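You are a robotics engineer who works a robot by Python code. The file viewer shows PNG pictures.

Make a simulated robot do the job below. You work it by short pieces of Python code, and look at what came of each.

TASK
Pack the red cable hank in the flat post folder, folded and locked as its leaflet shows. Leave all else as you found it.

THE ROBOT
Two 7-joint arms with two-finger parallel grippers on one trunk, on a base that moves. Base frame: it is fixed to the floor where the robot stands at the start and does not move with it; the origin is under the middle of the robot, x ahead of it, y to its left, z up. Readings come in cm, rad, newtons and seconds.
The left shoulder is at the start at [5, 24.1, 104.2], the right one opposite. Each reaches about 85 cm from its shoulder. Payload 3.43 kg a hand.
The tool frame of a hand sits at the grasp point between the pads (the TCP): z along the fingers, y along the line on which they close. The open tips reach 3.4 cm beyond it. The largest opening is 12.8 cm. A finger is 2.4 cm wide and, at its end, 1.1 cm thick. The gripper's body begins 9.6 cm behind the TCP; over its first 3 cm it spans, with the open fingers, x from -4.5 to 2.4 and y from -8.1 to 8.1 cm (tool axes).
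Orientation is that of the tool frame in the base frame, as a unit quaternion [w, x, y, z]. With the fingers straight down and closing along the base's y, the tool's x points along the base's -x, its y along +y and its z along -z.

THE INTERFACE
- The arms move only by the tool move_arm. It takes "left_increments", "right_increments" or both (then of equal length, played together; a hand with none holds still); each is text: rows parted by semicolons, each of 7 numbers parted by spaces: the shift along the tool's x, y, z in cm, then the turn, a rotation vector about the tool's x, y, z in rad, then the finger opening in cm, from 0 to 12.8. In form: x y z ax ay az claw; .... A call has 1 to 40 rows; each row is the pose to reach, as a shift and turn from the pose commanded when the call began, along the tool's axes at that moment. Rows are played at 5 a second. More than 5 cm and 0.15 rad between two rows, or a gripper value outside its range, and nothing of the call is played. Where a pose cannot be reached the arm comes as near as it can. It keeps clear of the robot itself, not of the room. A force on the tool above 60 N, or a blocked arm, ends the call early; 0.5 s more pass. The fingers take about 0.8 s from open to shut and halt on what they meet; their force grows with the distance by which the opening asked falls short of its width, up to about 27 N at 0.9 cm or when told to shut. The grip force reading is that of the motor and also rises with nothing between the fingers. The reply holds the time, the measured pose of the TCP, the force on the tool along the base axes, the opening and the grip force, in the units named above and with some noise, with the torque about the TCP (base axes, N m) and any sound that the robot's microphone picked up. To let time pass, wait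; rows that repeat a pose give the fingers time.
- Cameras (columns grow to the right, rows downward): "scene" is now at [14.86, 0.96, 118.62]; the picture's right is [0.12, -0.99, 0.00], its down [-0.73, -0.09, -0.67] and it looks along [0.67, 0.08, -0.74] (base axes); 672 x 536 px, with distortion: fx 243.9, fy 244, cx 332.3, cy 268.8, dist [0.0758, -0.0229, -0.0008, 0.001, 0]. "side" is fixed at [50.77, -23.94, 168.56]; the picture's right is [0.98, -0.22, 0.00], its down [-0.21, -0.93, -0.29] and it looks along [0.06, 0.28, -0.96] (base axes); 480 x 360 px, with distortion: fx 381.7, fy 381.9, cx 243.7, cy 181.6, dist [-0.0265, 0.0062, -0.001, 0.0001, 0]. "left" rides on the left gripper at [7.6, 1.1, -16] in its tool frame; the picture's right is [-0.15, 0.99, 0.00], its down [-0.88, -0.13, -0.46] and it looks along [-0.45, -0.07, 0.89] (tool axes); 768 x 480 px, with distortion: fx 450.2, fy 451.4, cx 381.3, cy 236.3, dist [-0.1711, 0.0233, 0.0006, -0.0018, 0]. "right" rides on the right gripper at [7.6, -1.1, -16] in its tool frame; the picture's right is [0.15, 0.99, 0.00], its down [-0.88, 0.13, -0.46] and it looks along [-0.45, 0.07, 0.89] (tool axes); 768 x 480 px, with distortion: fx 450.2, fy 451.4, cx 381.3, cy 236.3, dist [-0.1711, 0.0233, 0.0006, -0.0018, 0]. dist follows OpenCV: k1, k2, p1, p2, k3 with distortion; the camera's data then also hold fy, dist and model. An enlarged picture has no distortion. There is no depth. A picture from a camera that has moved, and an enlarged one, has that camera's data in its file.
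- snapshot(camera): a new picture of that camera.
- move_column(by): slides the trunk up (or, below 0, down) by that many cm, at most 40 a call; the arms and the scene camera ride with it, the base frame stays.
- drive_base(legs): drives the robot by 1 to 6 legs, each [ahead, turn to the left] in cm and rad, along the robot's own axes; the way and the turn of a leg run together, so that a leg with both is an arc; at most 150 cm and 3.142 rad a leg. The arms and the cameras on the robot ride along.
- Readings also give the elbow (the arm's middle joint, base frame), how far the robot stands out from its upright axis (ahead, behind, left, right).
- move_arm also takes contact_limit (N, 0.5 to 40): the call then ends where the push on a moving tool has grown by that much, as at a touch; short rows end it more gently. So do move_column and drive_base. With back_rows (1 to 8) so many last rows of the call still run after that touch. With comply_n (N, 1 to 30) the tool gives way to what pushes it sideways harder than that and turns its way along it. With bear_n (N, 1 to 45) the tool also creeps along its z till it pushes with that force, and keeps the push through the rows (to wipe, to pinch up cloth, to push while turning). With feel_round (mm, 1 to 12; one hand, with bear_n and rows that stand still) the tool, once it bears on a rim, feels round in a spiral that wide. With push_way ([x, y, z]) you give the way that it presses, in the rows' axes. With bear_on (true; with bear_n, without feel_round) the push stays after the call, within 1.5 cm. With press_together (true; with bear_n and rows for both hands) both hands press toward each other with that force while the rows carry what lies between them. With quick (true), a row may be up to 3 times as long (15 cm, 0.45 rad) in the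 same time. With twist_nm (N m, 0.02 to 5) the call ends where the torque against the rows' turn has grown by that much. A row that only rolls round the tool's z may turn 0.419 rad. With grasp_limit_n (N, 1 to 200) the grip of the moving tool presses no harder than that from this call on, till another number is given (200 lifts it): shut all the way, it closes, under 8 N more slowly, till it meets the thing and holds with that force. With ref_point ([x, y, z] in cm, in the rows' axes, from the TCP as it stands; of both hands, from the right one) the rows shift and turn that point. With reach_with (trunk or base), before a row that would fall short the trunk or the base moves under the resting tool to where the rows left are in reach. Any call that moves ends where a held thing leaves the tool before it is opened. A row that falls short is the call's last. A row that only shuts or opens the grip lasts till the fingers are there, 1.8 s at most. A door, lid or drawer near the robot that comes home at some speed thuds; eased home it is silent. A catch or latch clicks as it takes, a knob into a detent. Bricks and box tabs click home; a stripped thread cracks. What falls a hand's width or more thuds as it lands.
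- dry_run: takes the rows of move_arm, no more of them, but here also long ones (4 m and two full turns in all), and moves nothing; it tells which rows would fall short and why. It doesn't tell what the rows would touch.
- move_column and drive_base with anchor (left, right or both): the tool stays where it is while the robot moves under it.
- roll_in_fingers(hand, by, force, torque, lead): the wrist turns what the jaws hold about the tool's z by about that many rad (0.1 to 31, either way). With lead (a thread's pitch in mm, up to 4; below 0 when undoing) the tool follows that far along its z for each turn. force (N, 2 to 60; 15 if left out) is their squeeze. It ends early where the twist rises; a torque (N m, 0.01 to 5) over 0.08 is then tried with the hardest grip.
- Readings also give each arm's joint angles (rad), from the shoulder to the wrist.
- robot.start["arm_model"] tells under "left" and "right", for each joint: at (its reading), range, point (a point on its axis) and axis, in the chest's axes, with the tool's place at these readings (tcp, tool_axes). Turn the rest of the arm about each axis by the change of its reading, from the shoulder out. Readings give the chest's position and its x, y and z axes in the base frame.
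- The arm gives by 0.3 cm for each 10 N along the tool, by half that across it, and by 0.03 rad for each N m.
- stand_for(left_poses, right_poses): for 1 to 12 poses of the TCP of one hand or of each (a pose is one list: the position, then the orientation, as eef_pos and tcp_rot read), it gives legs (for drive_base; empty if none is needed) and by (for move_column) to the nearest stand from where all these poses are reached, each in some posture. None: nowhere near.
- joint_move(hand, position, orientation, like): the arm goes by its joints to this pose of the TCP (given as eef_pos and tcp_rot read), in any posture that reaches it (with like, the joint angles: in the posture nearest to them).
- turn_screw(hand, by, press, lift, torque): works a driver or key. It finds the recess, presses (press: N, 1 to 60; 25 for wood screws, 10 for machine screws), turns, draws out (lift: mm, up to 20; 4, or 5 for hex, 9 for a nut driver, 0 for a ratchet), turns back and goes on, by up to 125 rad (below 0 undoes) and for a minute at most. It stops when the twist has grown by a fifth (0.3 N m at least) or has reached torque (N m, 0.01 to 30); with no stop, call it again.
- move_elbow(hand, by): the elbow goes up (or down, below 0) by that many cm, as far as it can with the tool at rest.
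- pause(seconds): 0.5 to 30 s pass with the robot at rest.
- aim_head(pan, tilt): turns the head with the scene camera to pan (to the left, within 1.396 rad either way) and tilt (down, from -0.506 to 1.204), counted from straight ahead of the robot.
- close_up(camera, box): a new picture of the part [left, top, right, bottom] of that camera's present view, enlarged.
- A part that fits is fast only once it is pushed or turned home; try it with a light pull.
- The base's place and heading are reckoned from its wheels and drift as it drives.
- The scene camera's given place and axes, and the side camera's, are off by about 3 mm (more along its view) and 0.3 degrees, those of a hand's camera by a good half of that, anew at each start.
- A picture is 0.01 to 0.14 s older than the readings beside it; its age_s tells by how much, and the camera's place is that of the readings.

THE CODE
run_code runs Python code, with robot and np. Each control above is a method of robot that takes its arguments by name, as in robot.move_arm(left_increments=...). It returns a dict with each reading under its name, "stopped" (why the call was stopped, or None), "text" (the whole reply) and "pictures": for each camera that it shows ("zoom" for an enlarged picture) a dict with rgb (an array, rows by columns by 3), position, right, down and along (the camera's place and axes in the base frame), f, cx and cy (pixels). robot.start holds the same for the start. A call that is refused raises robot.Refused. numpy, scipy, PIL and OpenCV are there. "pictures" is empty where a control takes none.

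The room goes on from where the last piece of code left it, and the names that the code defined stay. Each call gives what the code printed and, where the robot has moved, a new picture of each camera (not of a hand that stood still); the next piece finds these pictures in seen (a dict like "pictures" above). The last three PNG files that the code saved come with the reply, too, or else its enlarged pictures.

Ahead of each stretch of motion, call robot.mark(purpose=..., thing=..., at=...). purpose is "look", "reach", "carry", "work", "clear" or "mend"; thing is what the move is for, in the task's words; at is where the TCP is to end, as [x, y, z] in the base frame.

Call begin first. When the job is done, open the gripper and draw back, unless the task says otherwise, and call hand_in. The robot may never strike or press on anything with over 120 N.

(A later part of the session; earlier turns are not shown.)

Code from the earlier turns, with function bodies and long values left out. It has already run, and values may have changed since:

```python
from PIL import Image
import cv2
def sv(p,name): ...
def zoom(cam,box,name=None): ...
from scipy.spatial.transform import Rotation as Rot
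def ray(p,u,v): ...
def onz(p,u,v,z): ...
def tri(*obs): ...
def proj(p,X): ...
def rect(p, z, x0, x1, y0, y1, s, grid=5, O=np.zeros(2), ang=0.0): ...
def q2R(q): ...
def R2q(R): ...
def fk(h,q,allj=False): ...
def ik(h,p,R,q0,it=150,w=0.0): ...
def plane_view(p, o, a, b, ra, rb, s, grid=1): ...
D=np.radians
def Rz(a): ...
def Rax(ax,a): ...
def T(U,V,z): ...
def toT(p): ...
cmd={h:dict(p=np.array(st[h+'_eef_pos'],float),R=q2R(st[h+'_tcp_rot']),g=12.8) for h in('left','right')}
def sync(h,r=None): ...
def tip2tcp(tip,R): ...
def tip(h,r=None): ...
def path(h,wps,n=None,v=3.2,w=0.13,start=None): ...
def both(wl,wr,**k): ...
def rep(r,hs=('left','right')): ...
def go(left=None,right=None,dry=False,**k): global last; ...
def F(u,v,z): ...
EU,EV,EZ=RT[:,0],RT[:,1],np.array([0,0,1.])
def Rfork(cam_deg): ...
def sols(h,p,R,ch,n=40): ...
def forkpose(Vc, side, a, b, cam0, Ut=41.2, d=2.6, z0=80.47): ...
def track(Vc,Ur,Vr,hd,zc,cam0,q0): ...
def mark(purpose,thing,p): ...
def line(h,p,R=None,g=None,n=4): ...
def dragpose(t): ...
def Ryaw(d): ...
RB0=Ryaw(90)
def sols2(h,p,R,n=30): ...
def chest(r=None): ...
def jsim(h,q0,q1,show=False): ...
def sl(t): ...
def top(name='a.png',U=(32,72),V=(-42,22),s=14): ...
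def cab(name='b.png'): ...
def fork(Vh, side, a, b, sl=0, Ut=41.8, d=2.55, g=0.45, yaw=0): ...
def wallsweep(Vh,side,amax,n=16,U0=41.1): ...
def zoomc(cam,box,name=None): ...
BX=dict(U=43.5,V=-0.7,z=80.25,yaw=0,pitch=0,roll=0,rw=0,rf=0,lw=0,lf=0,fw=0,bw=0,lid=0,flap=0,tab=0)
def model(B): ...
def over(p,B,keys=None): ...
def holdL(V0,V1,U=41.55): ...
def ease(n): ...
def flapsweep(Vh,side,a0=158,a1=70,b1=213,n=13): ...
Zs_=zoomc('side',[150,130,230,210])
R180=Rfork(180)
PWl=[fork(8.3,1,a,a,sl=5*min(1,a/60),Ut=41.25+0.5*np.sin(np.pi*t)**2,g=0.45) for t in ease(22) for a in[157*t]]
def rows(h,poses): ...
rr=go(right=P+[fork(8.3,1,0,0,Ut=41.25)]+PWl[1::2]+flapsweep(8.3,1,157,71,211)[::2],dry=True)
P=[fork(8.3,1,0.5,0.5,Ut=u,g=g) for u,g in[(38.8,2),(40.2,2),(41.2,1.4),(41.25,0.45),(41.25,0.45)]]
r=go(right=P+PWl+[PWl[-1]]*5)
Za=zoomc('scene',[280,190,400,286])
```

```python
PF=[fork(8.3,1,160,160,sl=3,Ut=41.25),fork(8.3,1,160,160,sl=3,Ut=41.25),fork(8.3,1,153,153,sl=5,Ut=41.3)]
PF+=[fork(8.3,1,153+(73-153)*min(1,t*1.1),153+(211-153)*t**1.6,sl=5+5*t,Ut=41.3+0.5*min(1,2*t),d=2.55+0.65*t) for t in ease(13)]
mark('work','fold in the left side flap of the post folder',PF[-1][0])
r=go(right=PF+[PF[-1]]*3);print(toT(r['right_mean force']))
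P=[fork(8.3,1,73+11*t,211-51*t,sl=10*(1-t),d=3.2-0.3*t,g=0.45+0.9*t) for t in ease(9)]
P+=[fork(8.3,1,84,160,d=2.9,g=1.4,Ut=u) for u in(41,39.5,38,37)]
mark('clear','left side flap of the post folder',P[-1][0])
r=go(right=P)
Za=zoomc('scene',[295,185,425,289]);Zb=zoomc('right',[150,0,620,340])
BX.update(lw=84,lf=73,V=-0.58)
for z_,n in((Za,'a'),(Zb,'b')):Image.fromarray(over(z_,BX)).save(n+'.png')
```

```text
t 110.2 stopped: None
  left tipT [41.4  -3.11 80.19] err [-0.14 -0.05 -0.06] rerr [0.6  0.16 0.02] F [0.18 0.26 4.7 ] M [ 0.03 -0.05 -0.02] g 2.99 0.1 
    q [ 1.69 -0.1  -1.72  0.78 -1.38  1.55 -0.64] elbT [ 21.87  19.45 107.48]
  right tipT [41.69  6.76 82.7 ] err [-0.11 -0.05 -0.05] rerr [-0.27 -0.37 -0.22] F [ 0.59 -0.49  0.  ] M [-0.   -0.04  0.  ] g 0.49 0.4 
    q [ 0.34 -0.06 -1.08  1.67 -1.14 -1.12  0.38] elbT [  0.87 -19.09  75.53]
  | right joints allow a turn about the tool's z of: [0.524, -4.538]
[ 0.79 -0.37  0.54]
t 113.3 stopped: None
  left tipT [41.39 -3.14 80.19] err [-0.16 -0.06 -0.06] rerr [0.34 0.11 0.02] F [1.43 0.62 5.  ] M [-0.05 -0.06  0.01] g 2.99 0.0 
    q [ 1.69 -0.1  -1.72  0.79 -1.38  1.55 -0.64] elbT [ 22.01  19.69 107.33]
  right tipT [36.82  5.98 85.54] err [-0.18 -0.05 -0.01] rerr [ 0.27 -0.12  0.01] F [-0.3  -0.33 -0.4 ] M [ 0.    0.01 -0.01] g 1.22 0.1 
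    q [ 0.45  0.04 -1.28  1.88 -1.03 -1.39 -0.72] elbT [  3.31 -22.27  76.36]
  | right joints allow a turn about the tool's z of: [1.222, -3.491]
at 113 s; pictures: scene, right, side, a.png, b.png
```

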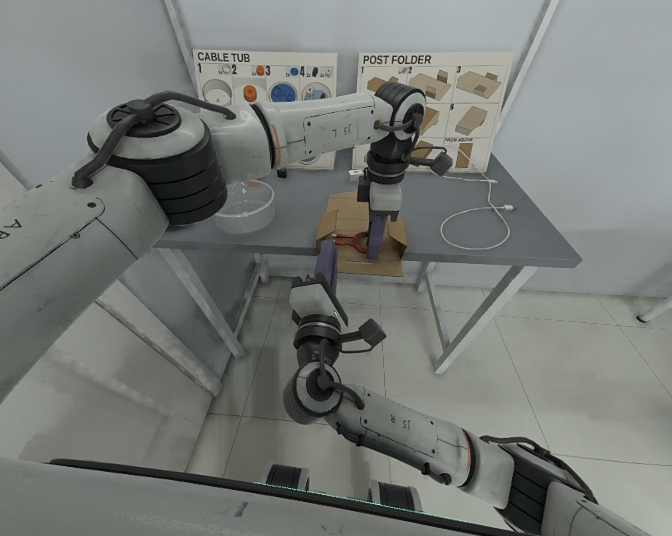

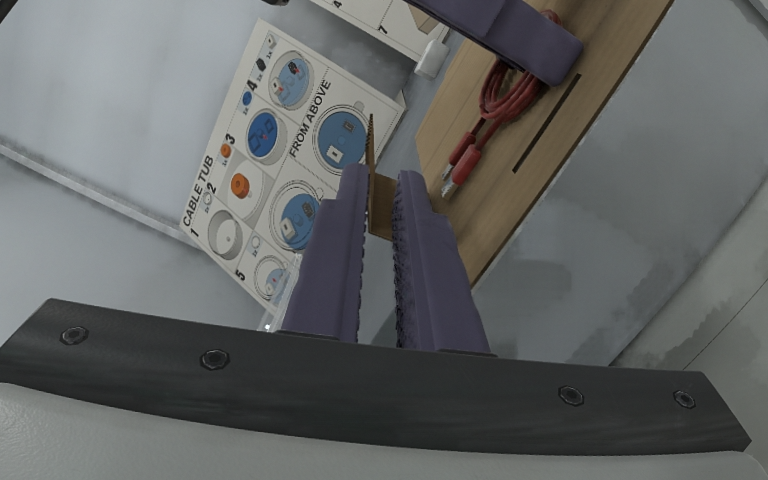

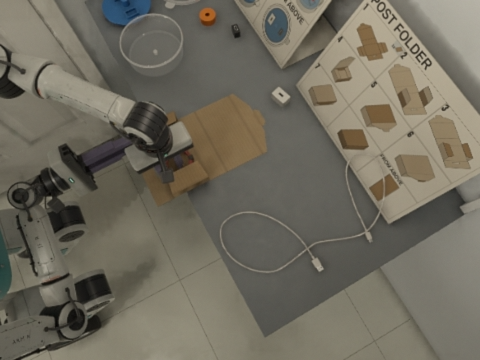

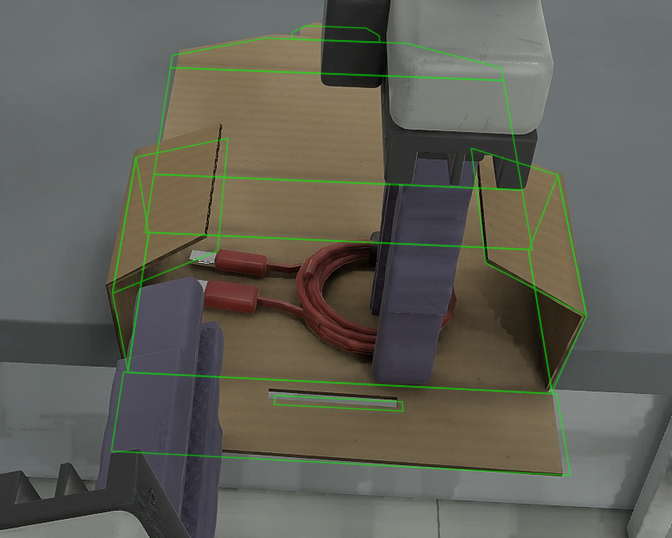

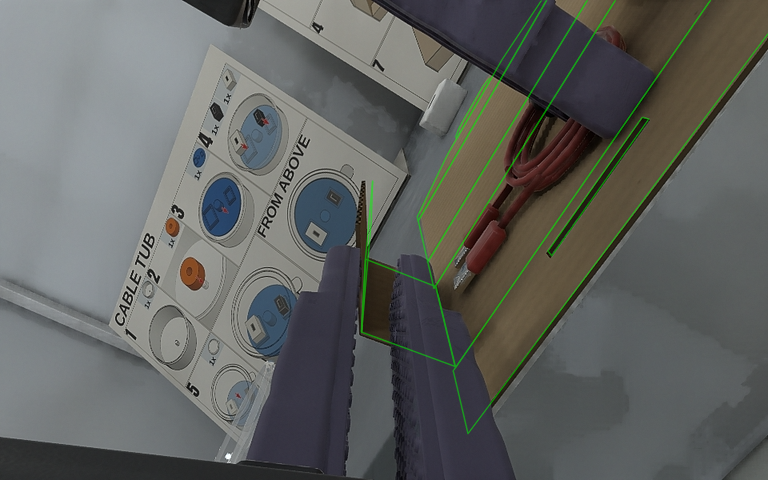

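```python
BX.update(U=43.75,V=-0.52,yaw=-0.8,lw=83,lf=72)
sync('left');c=cmd['left']
mark('work','hold the post folder down',c['p'])
r=go(left=[(c['p'],RB0,2.2)]*4,bear_n=6,bear_on=True)
R90=Rz(D(-0.8))@Rfork(90)
def fwpush(a,Uh=39.03,V=-1.5,r_=3.3):
    e=np.array([Uh-r_*np.cos(D(a))-0.18*np.sin(D(a)),V,80.25+r_*np.sin(D(a))-0.18*np.cos(D(a))])
    return tip2tcp(T(*(e-[0,0,1.2])),R90),R90,0
P=path('right',[(tip2tcp(T(33.3,2,83),R90),Rfork(55),0),(tip2tcp(T(33.2,-1.2,78.9),R90),Rfork(86),0),(tip2tcp(T(34.3,-1.5,78.2),R90),R90,0),(tip2tcp(T(35.7,-1.5,78.4),R90),R90,0)])
mark('reach','front wall of the post folder',P[-1][0]);r=go(right=P)
P=[fwpush(89*t) for t in ease(9)]
mark('work','fold up the front wall of the post folder',P[-1][0]);r=go(right=P+[P[-1]]*4);print(toT(r['right_mean force']))
BX.update(fw=89)
Za=zoomc('scene',[295,185,425,289]);Zb=zoomc('right',[100,0,670,360]);Zl=zoomc('left',[100,0,600,380])
for z_,n in((Za,'a'),(Zb,'b'),(Zl,'c')):Image.fromarray(over(z_,BX)).save(n+'.png')
```

```text
t 114.3 stopped: None
  left tipT [41.43 -3.15 80.19] err [0.02 0.01 0.  ] rerr [-0.11 -0.23  0.11] F [1.3  0.87 7.6 ] M [ 0.02 -0.02  0.02] g 2.27 0.8 
    q [ 1.69 -0.09 -1.72  0.8  -1.38  1.54 -0.64] elbT [ 22.33  19.69 107.53]
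  right tipT [36.79  5.98 85.57] err [-0.21 -0.05  0.02] rerr [ 0.27 -0.12  0.01] F [-0.19  0.06 -0.1 ] M [ 0.03  0.03 -0.03] g 1.22 0.0 
    q [ 0.45  0.04 -1.28  1.88 -1.03 -1.39 -0.72] elbT [  3.31 -21.78  76.53]
  | left joints allow a turn about the tool's z of: [2.269, -3.665]
t 117.0 stopped: None
  left tipT [41.41 -3.15 80.19] err [0.   0.01 0.  ] rerr [-0.02 -0.16  0.11] F [0.55 0.46 5.5 ] M [-0.04 -0.04 -0.01] g 2.27 0.6 
    q [ 1.69 -0.09 -1.72  0.8  -1.38  1.54 -0.64] elbT [ 22.33  19.69 107.53]
  right tipT [35.64 -1.41 78.38] err [-0.06  0.09 -0.03] rerr [-0.2  -0.22  0.01] F [ 0.59 -0.49  0.1 ] M [-0.01 -0.02 -0.01] g 0.0 21.1 
    q [ 0.56  0.33 -1.52  1.92 -0.99 -1.5  -1.61] elbT [  5.   -30.96  78.91]
  | right joints allow a turn about the tool's z of: [3.665, -2.094]
t 119.7 stopped: None
  left tipT [41.41 -3.14 80.19] err [0.01 0.02 0.  ] rerr [-0.02 -0.16  0.02] F [1.05 0.73 5.4 ] M [ 0.01 -0.02 -0.04] g 2.27 0.2 
    q [ 1.69 -0.09 -1.72  0.8  -1.38  1.54 -0.64] elbT [ 22.33  19.69 107.53]
  right tipT [38.67 -1.42 82.39] err [-0.13  0.08  0.03] rerr [ 0.07 -0.09  0.09] F [-1.85 -1.33 -0.8 ] M [ 0.02  0.02 -0.04] g 0.0 21.4 
    q [ 0.63  0.32 -1.43  1.95 -0.89 -1.47 -1.7 ] elbT [  6.91 -30.91  79.94]
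  | right joints allow a turn about the tool's z of: [3.316, -2.443]
[-1.53 -0.87 -1.13]
at 120 s; pictures: scene, right, left, side, a.png, b.png, c.png
```

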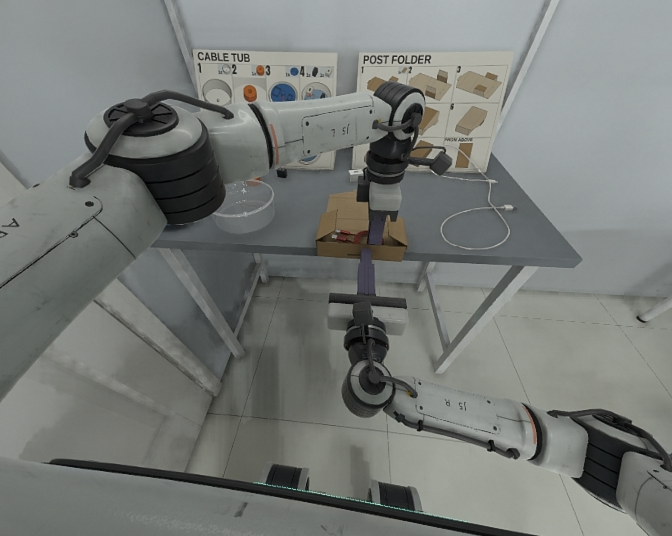

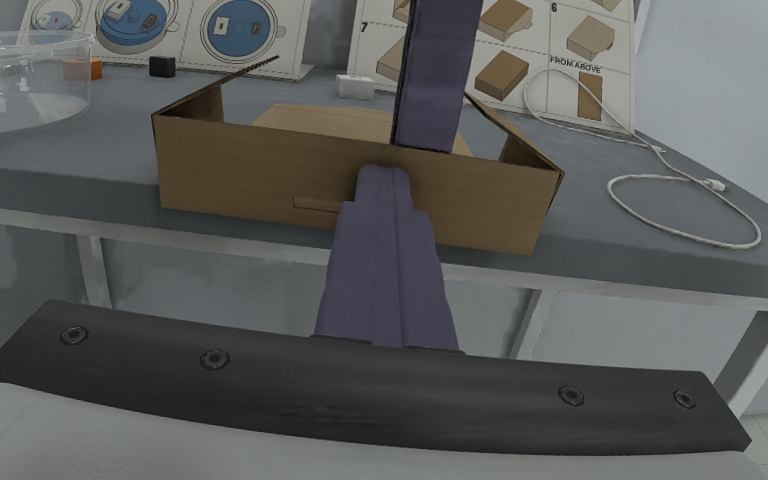

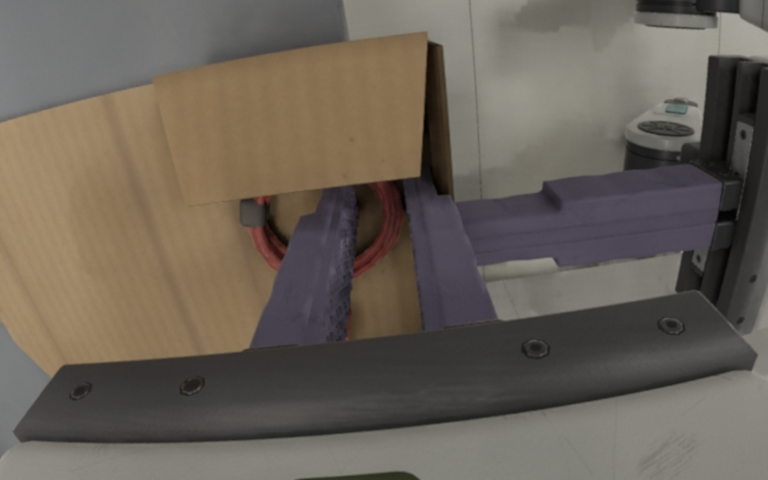

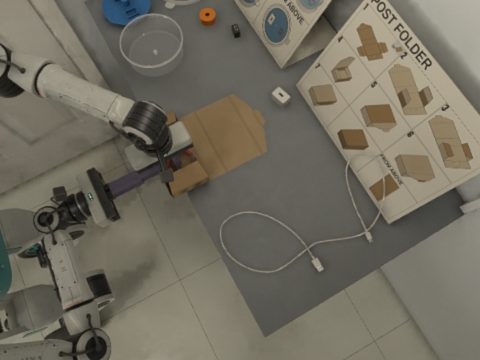

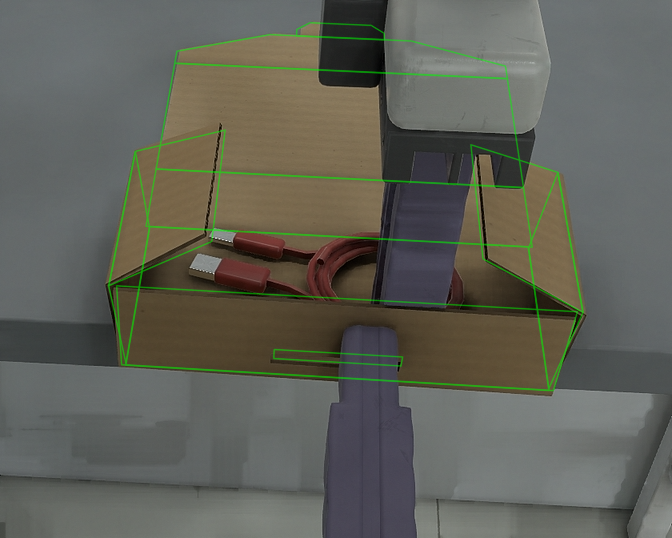

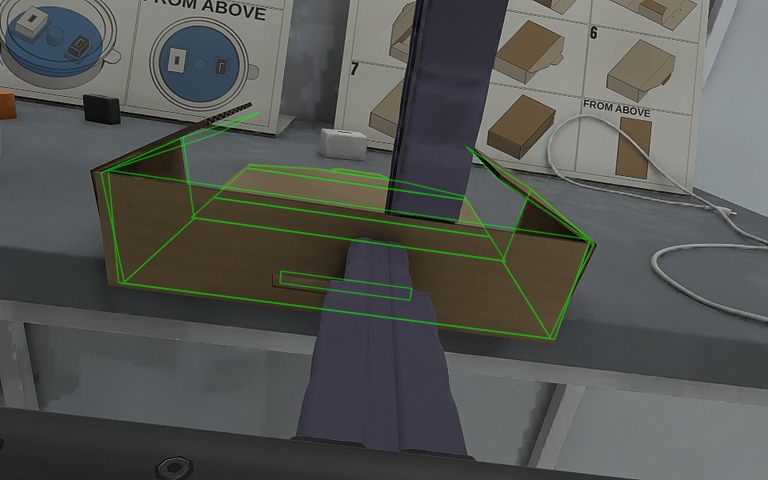

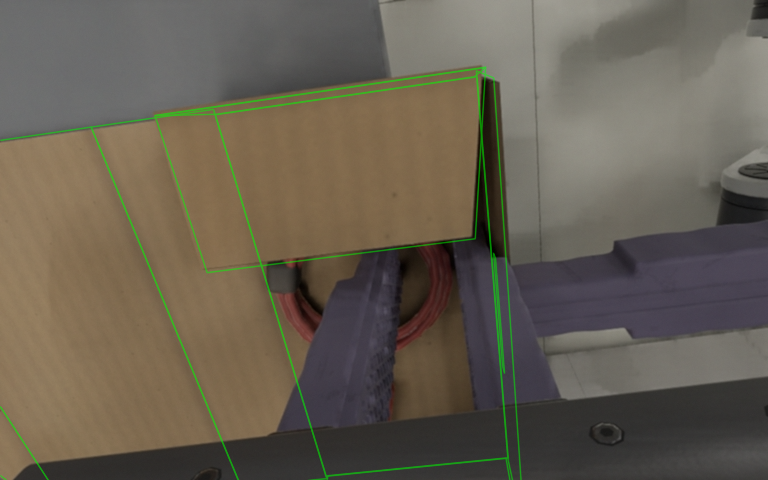

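```python
def RRp(p,yaw=-0.8): return Rz(D(yaw))@Rax(EV,D(p))@Rfork(90)
def Redge(U,V,z,p):
    R=RRp(p);return tip2tcp(T(U,V,z)+1.2*R[:,0],R),R,0
def RLo(lean,yaw): return Rz(D(yaw))@Rax(EU,-D(lean))@RB0
print(toT(RLo(45,30)[:,2]),toT(RLo(45,30)[:,0]))
PRr=path('right',[(tip2tcp(T(34.4,-1.3,82.3),R90),R90,0),Redge(33.8,0.3,84.2,12),Redge(36.8,2.0,84.6,24),Redge(39.9,2.2,81.4,31)])
def Lp(U,V,z,lean,yaw,g=0): R=RLo(lean,yaw);return tip2tcp(T(U,V,z),R),R,g
PLl=path('left',[Lp(41.4,-3.0,82.5,0,0,2.9),Lp(42,-2,89,5,3,2.9),Lp(49,8,90,28,20,1),Lp(55.5,13,85,43,29,0),Lp(56,12.5,81.5,45,30,0)])
go(right=PRr,dry=True)
mark('reach','floor of the post folder',PRr[-1][0]);r=go(right=PRr)
rr=go(left=PLl,dry=True)
BX.update(fw=39)
Za=zoomc('scene',[295,185,425,289]);Zb=zoomc('right',[100,0,670,360]);Zl=zoomc('left',[100,0,600,380])
for z_,n in((Za,'a'),(Zb,'b'),(Zl,'c')):Image.fromarray(over(z_,BX)).save(n+'.png')
```

```text
[ 0.35 -0.61 -0.71] [ 0.35 -0.61  0.71]
every row is in reach
t 121.7 stopped: None
  left tipT [41.4  -3.14 80.19] err [-0.01  0.01  0.  ] rerr [-0.02 -0.16  0.11] F [1.3  0.87 6.2 ] M [ 0.01 -0.02 -0.01] g 2.27 0.4 
    q [ 1.69 -0.09 -1.72  0.8  -1.38  1.54 -0.64] elbT [ 22.33  19.69 107.53]
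  right tipT [40.47  2.1  82.39] err [-0.04 -0.1  -0.03] rerr [0.1  0.21 0.16] F [-0.17  0.47  0.3 ] M [-0.   -0.01  0.02] g 0.0 21.4 
    q [ 0.71  0.05 -1.06  1.94 -0.24 -1.71 -2.16] elbT [ 10.56 -22.78  80.96]
  | right joints allow a turn about the tool's z of: [1.222, -2.269]
every row is in reach
at 122 s; pictures: scene, right, side, a.png, b.png, c.png
```

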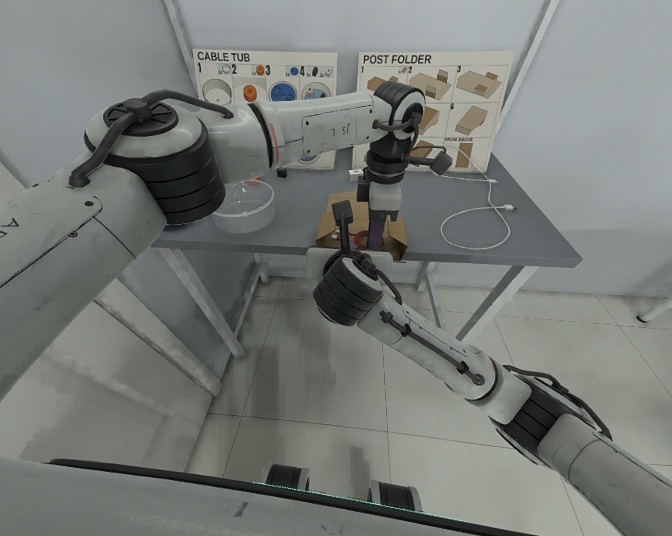

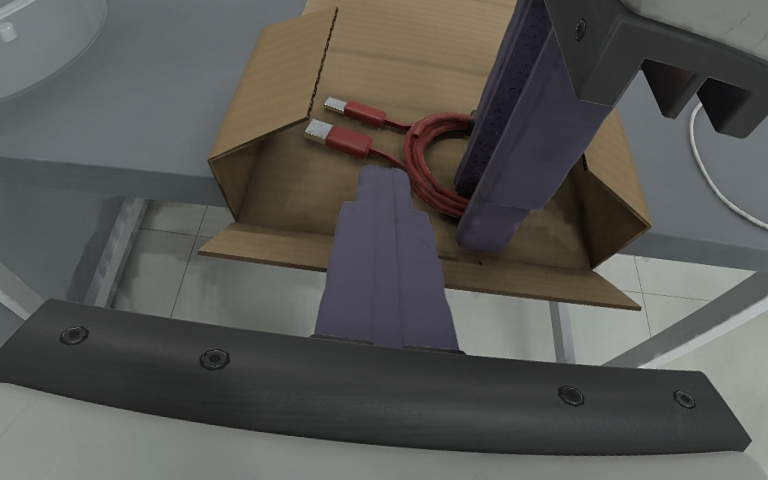

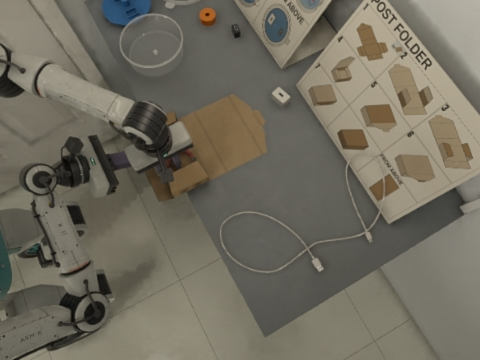

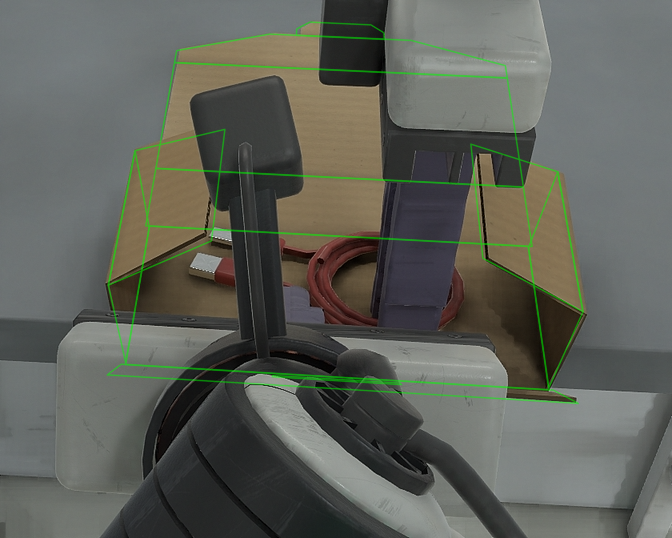

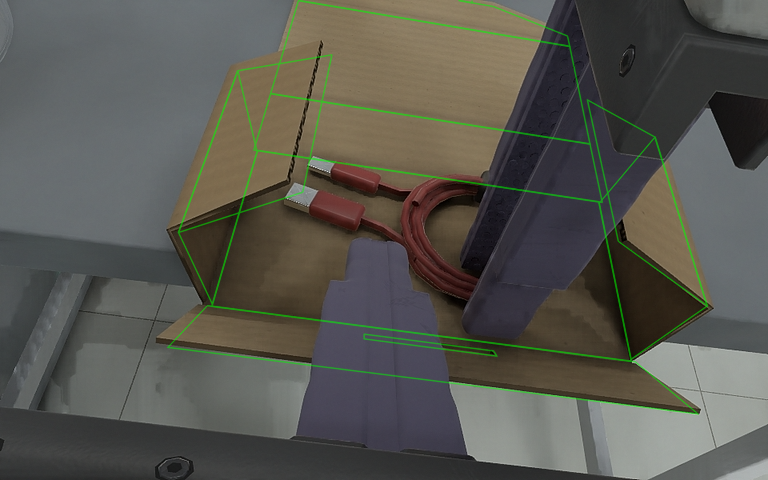

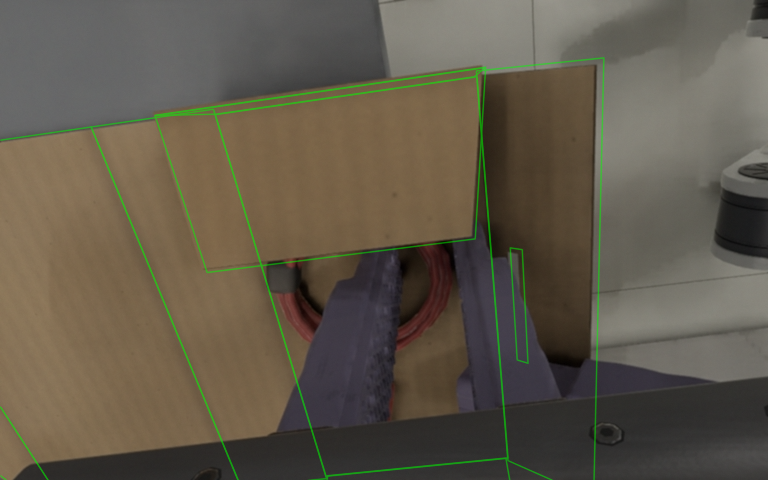

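```python
mark('reach','lid of the post folder',PLl[-1][0]);r=go(left=PLl)
BX.update(fw=43,lw=82,lf=69,V=-0.42)
def views(sb=[285,160,445,288],rb=[60,0,710,400],lb=[60,0,710,400],keys=None):
    global Za,Zb,Zl,Zs_
    Za=zoomc('scene',sb);Zb=zoomc('right',rb);Zl=zoomc('left',lb);Zs_=zoomc('side',[120,85,280,215])
    a=over(Za,BX,keys);s=over(Zs_,BX,keys);s=cv2.resize(s,(int(s.shape[1]*a.shape[0]/s.shape[0]),a.shape[0]))
    Image.fromarray(np.hstack([a,s])).save('a.png');Image.fromarray(over(Zb,BX,keys)).save('b.png');Image.fromarray(over(Zl,BX,keys)).save('c.png')
views()
```

```text
t 124.9 stopped: None
  left tipT [56.14 12.47 81.11] err [ 0.15 -0.02 -0.38] rerr [-0.1   0.27  0.02] F [-0.47 -0.17  0.6 ] M [ 0.   -0.02 -0.02] g 0.0 20.8 
    q [ 1.41  0.61 -1.39  1.04 -1.23  0.95 -0.73] elbT [ 18.94  40.77 100.52]
  right tipT [40.49  2.09 82.39] err [-0.03 -0.12 -0.03] rerr [0.18 0.1  0.21] F [-1.03 -0.32 -0.3 ] M [-0.01 -0.03 -0.02] g 0.0 21.1 
    q [ 0.71  0.05 -1.06  1.94 -0.24 -1.71 -2.16] elbT [ 10.37 -22.7   80.98]
  | left joints allow a turn about the tool's z of: [2.269, -4.189]
at 125 s; pictures: scene, left, side, a.png, b.png, c.png
```

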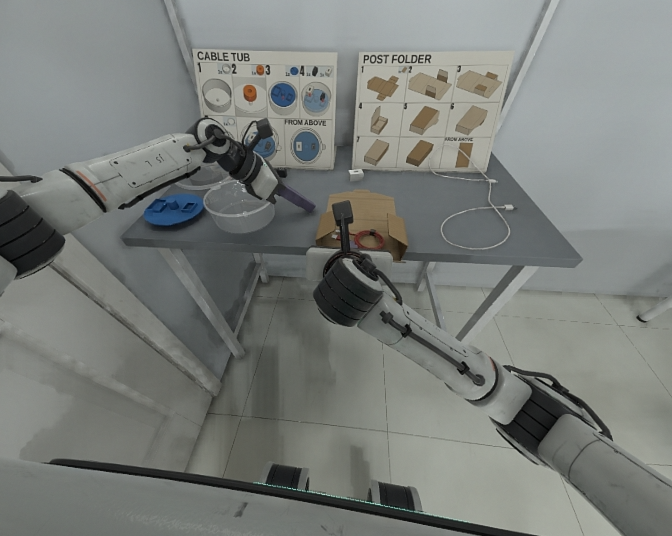

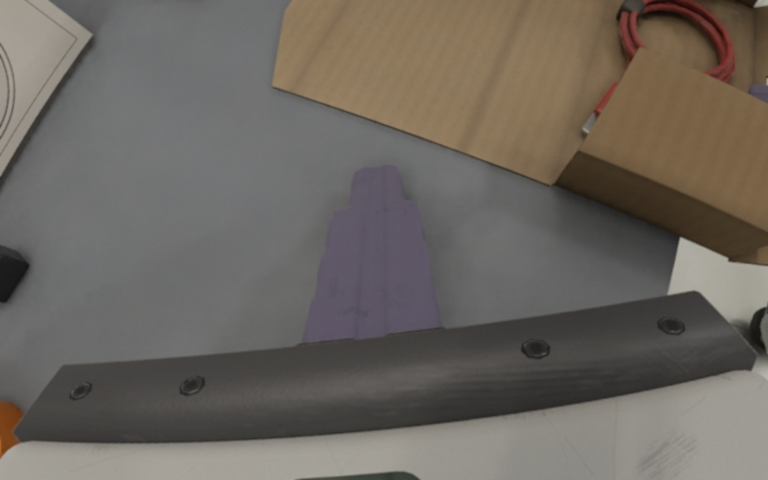

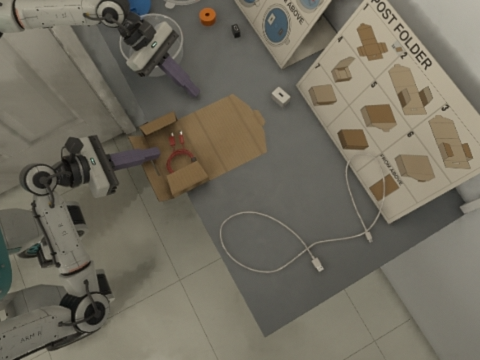

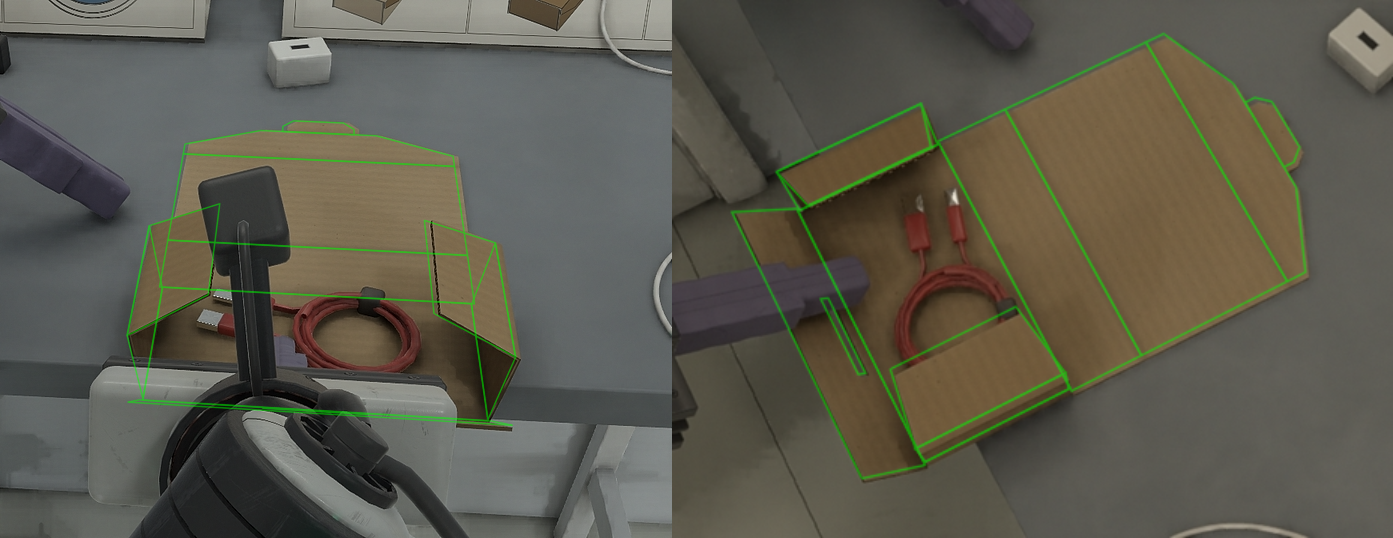

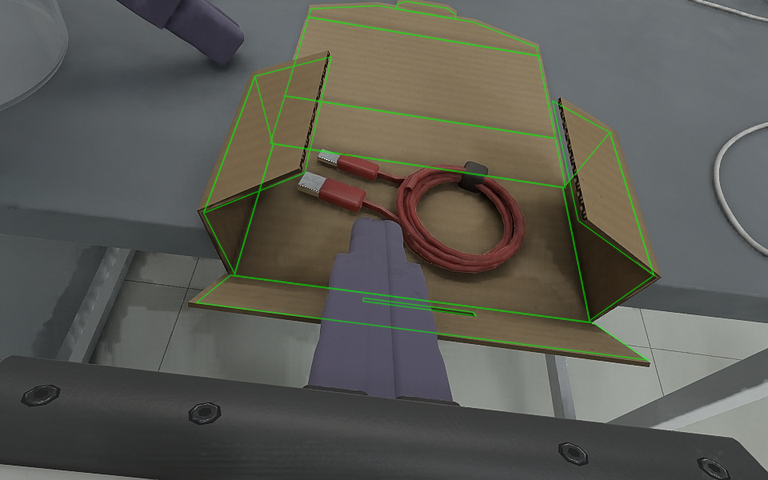

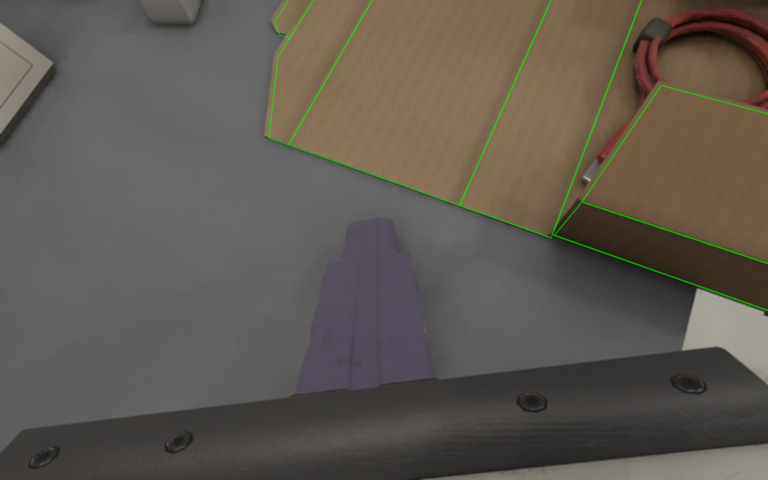

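```python
P=[Redge(U,2.2,z,31) for U,z in[(39.9,81.0),(39.9,80.5),(39.9,80.15),(39.9,79.95),(39.92,79.78),(39.94,79.62),(39.97,79.5)]]
mark('work','rock the post folder to raise its lid',P[-1][0]);r=go(right=P+[P[-1]]*2)
BX.update(pitch=-18,U=43.6,z=80.78,bw=-8,lid=-4)
views()
```

```text
t 126.8 stopped: None
  left tipT [56.01 12.46 81.12] err [ 0.02 -0.04 -0.37] rerr [-0.1   0.27  0.02] F [ 0.51  0.68 -0.3 ] M [ 0.01 -0.    0.  ] g 0.0 21.2 
    q [ 1.41  0.61 -1.39  1.04 -1.23  0.95 -0.73] elbT [ 18.94  40.77 100.52]
  right tipT [40.59  2.25 80.52] err [0.   0.04 0.  ] rerr [0.18 0.1  0.21] F [-0.97 -0.45  0.5 ] M [0.01 0.01 0.  ] g 0.0 21.4 
    q [ 0.68  0.07 -1.08  1.92 -0.26 -1.66 -2.13] elbT [  9.74 -23.12  80.94]
  | right joints allow a turn about the tool's z of: [1.222, -2.269]
at 127 s; pictures: scene, right, side, a.png, b.png, c.png
```

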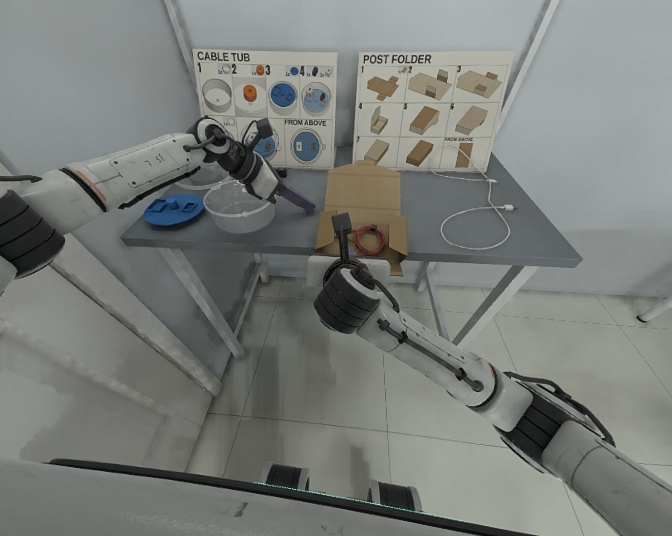

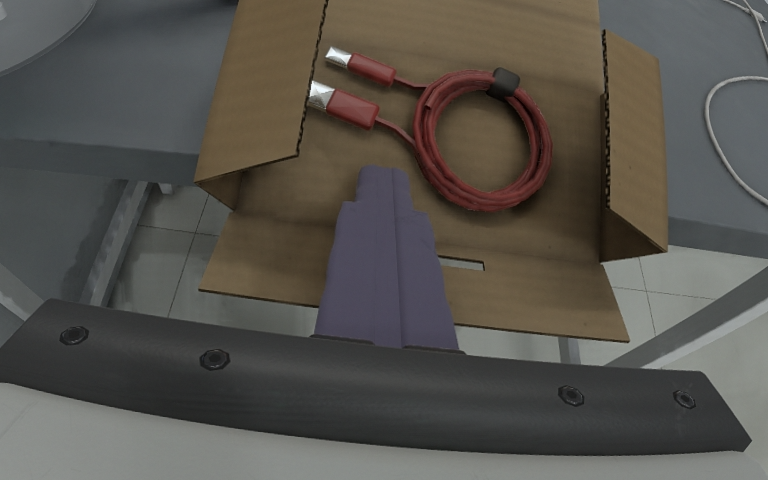

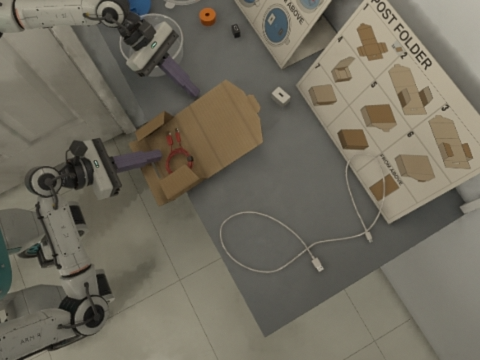

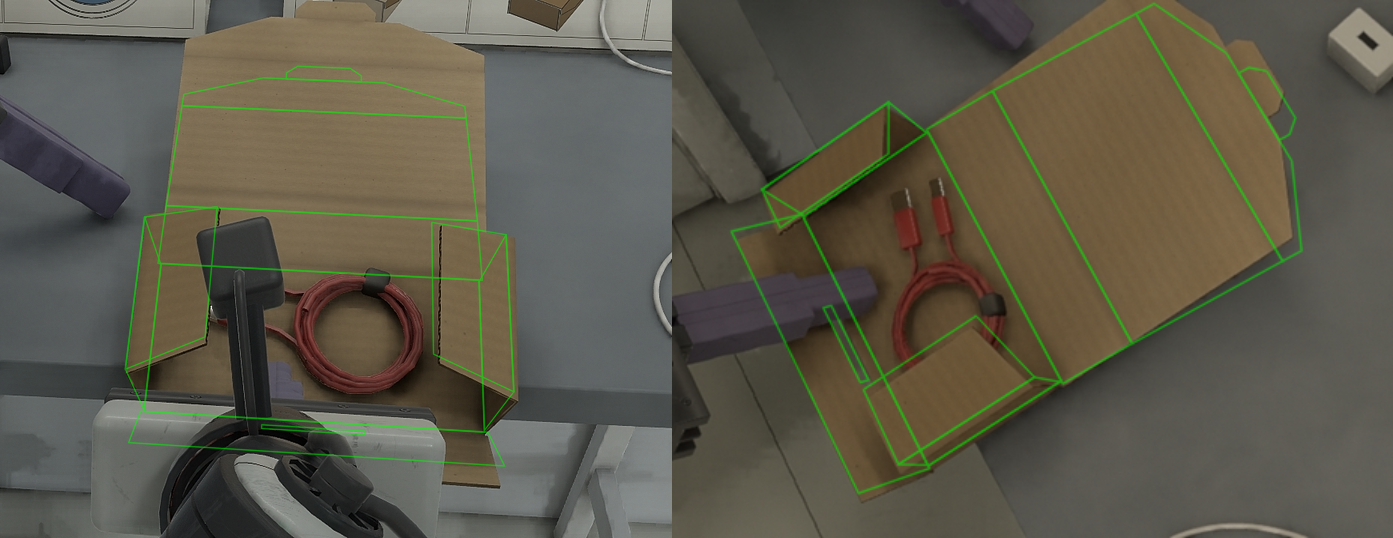

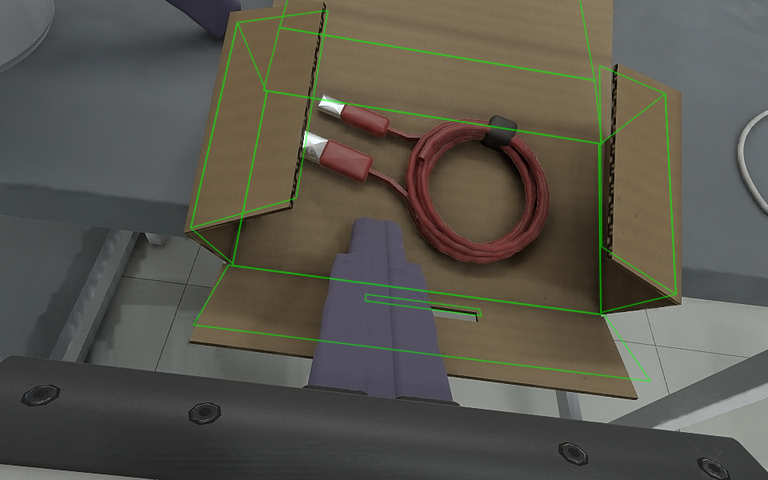

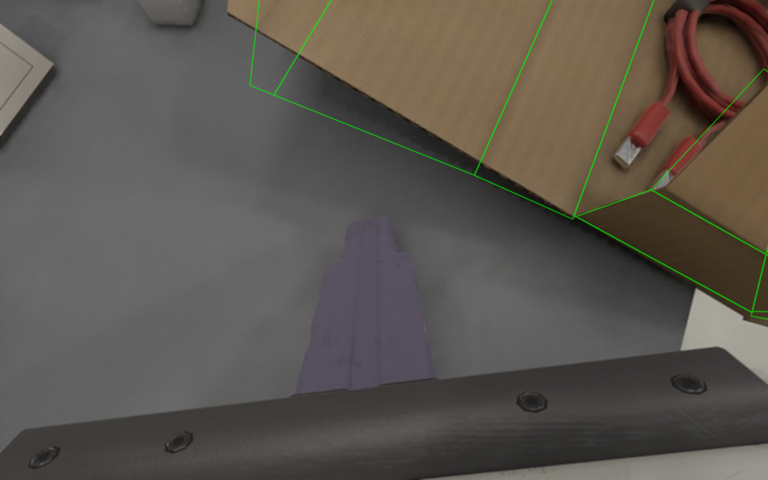

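```python
P=path('left',[Lp(57.0,7.0,81.7,46,28,0)],n=5)
mark('reach','lid of the post folder',P[-1][0]);r=go(left=P)
P=[Redge(39.94,2.2,79.7,31),Redge(39.9,2.2,80.0,31),Redge(39.9,2.2,80.5,31)]
P+=path('right',[Redge(40.3,2.0,82.4,27),Redge(44.2,0.8,83.0,18)],start=P[-1],n=6)
mark('reach','red cable hank in the post folder',Redge(44.2,0.8,81.6,18)[0]);r=go(right=P)
BX.update(pitch=-8,U=43.7,z=80.5,bw=12,lid=3)
views()
```

```text
t 128.4 stopped: None
  left tipT [56.97  7.02 81.31] err [-0.02  0.02 -0.38] rerr [ 0.05  0.14 -0.06] F [0.34 0.11 0.2 ] M [-0.   -0.01  0.03] g 0.0 21.5 
    q [ 1.42  0.47 -1.39  0.94 -1.24  0.93 -0.74] elbT [ 20.85  37.16 100.18]
  right tipT [40.55  2.24 80.54] err [-0.03  0.03  0.02] rerr [0.18 0.1  0.21] F [-1.37 -0.74  0.7 ] M [-0.01  0.01  0.  ] g 0.0 21.4 
    q [ 0.68  0.07 -1.08  1.92 -0.26 -1.66 -2.13] elbT [  9.74 -23.12  80.94]
  | left joints allow a turn about the tool's z of: [2.269, -4.189]
t 130.6 stopped: None
  left tipT [56.9   7.01 81.35] err [-0.11  0.   -0.35] rerr [0.03 0.02 0.1 ] F [-0.11  0.34 -0.2 ] M [-0.04 -0.01  0.01] g 0.0 21.8 
    q [ 1.42  0.47 -1.39  0.94 -1.24  0.93 -0.74] elbT [ 20.85  37.16 100.18]
  right tipT [44.59  0.92 84.05] err [ 0.03  0.12 -0.08] rerr [0.03 0.15 0.04] F [-0.29  0.08  0.2 ] M [-0.01 -0.05 -0.02] g 0.0 21.0 
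    q [ 0.72  0.14 -1.13  1.88 -0.4  -1.49 -2.05] elbT [ 10.75 -25.72  81.63]
  | right joints allow a turn about the tool's z of: [1.571, -2.443]
at 131 s; pictures: scene, right, left, side, a.png, b.png, c.png
```

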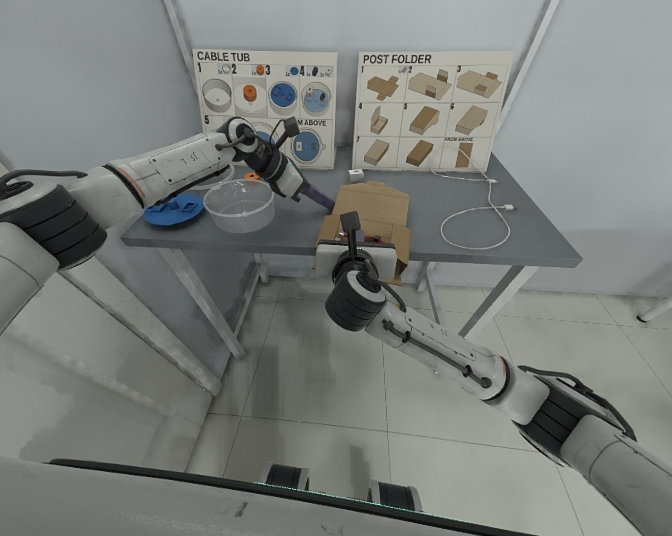

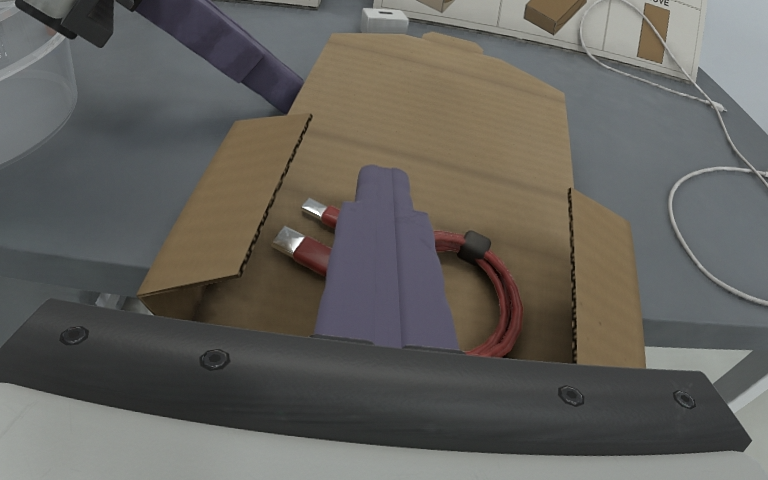

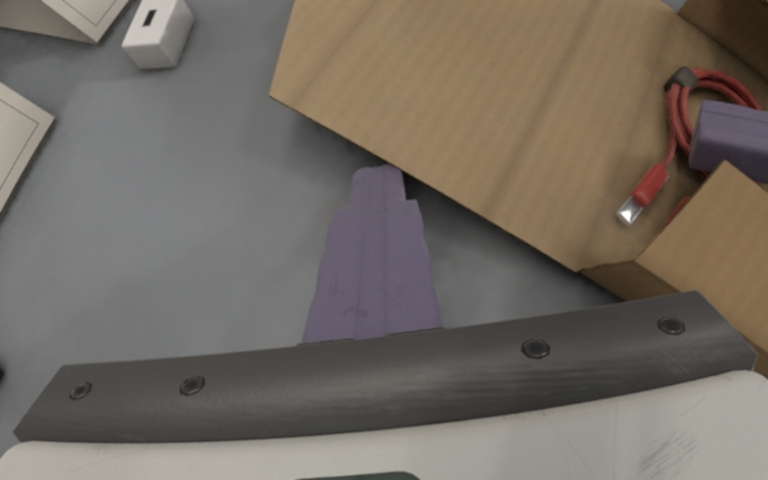

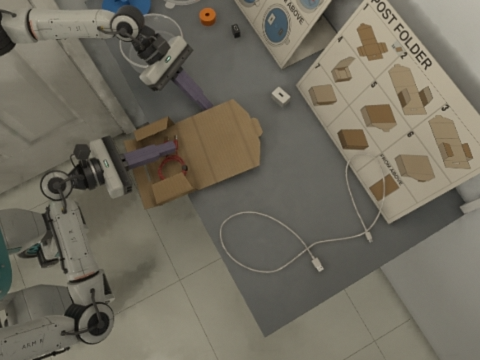

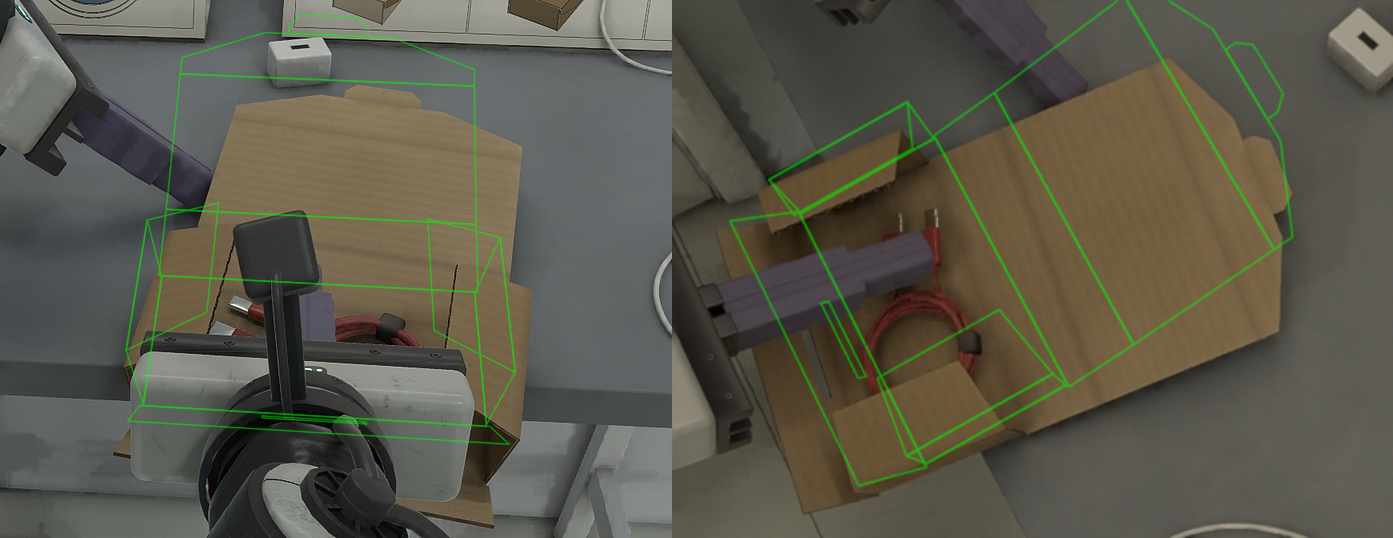

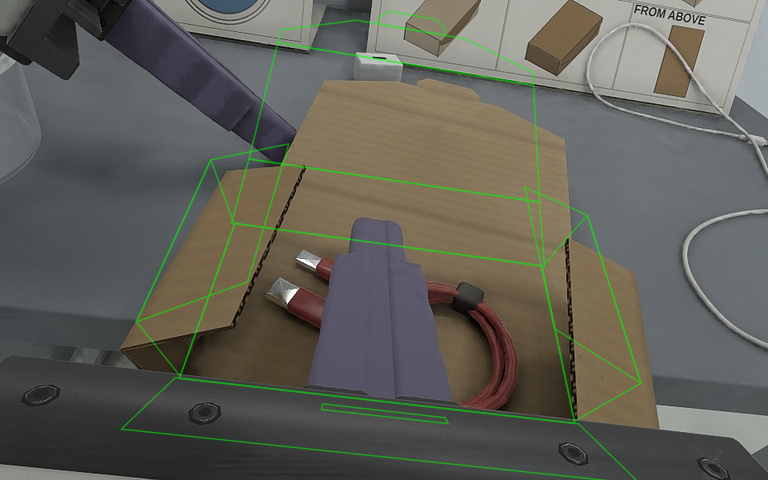

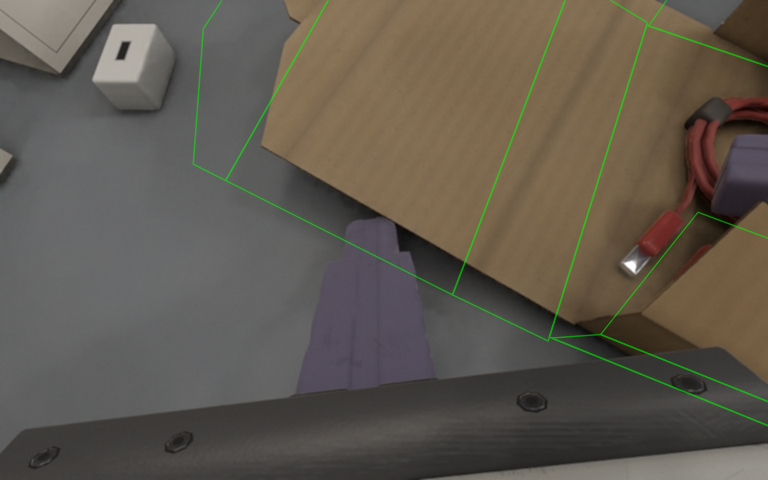

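```python
from scipy.optimize import least_squares
def fit(obs,keys,prior=0.02):
    x0=np.array([BX[k] for k in keys],float)
    def res(x):
        B=dict(BX);B.update(zip(keys,x));M=model(B);o=[]
        for p,(k,i),(u,v) in obs:
            dist=np.linalg.norm(M[k][i]-p['position']);o+=list((proj(p,M[k][i])[0]-[u,v])*dist/p['f']*10)
        return np.r_[o,(x-x0)*prior]
    s=least_squares(res,x0,loss='soft_l1');BX.update({k:round(float(v),2) for k,v in zip(keys,s.x)})
    print(BX);print('res mm',s.fun[:2*len(obs)].reshape(-1,2).round(1).tolist())
def sd(u,v): k=Zs_['rgb'].shape[0]/Za['rgb'].shape[0];return ((u-Za['rgb'].shape[1])*k,v*k)
def redraw(keys=None):
    a=over(Za,BX,keys);s=over(Zs_,BX,keys);s=cv2.resize(s,(int(s.shape[1]*a.shape[0]/s.shape[0]),a.shape[0]))
    Image.fromarray(np.hstack([a,s])).save('a.png');Image.fromarray(over(Zb,BX,keys)).save('b.png');Image.fromarray(over(Zl,BX,keys)).save('c.png')
obs=[(Za,('flap',1),(237,105)),(Za,('flap',4),(522,146)),(Za,('fw',2),(495,526)),(Za,('rf',2),(456,265)),(Za,('rw',1),(519,441)),
(Zs_,('flap',1),sd(1170,60)),(Zs_,('flap',4),sd(1279,331)),(Zs_,('fw',2),sd(806,512)),(Zs_,('fw',1),sd(717,232)),(Zs_,('base',1),sd(1025,433)),
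(Zl,('flap',1),(262,147)),(Zl,('bw',0),(577,323)),(Zb,('flap',1),(324,81)),(Zb,('flap',4),(565,140)),(Zb,('lw',1),(127,352)),(Zb,('lf',1),(235,327)),(Zb,('lf',2),(305,168))]
fit(obs,['U','V','z','yaw','pitch','roll','bw','lid','fw']);redraw()
for o in[((Za,392,323),(Zb,468,293),(Zl,708,110)),((Za,231,302),(Zb,298,257),(Zl,625,272))]:
    X,e=tri(*o);print(toT(X),e)
```

```text
{'U': 41.71, 'V': -1.01, 'z': 80.08, 'yaw': -9.02, 'pitch': -12.45, 'roll': 1.61, 'rw': 84, 'rf': 73, 'lw': 82, 'lf': 69, 'fw': 35.1, 'bw': -2.21, 'lid': -0.63, 'flap': 0, 'tab': 0}
res mm [[-0.3, -0.1], [-0.5, -0.8], [-0.3, 0.1], [-2.0, -0.6], [-1.7, -0.7], [-0.4, -2.0], [-0.2, -1.3], [-1.4, -0.1], [-0.2, -0.6], [0.1, -2.5], [2.0, -4.0], [0.6, -2.8], [3.6, 1.2], [-0.2, 0.9], [1.5, -0.1], [1.5, 1.7], [1.9, 1.0]]
[44.69 -4.47 81.6 ] [0.06, 0.06, 0.02]
[46.28  4.47 81.19] [0.16, 0.08, 0.09]
at 131 s; pictures: a.png, b.png, c.png
```

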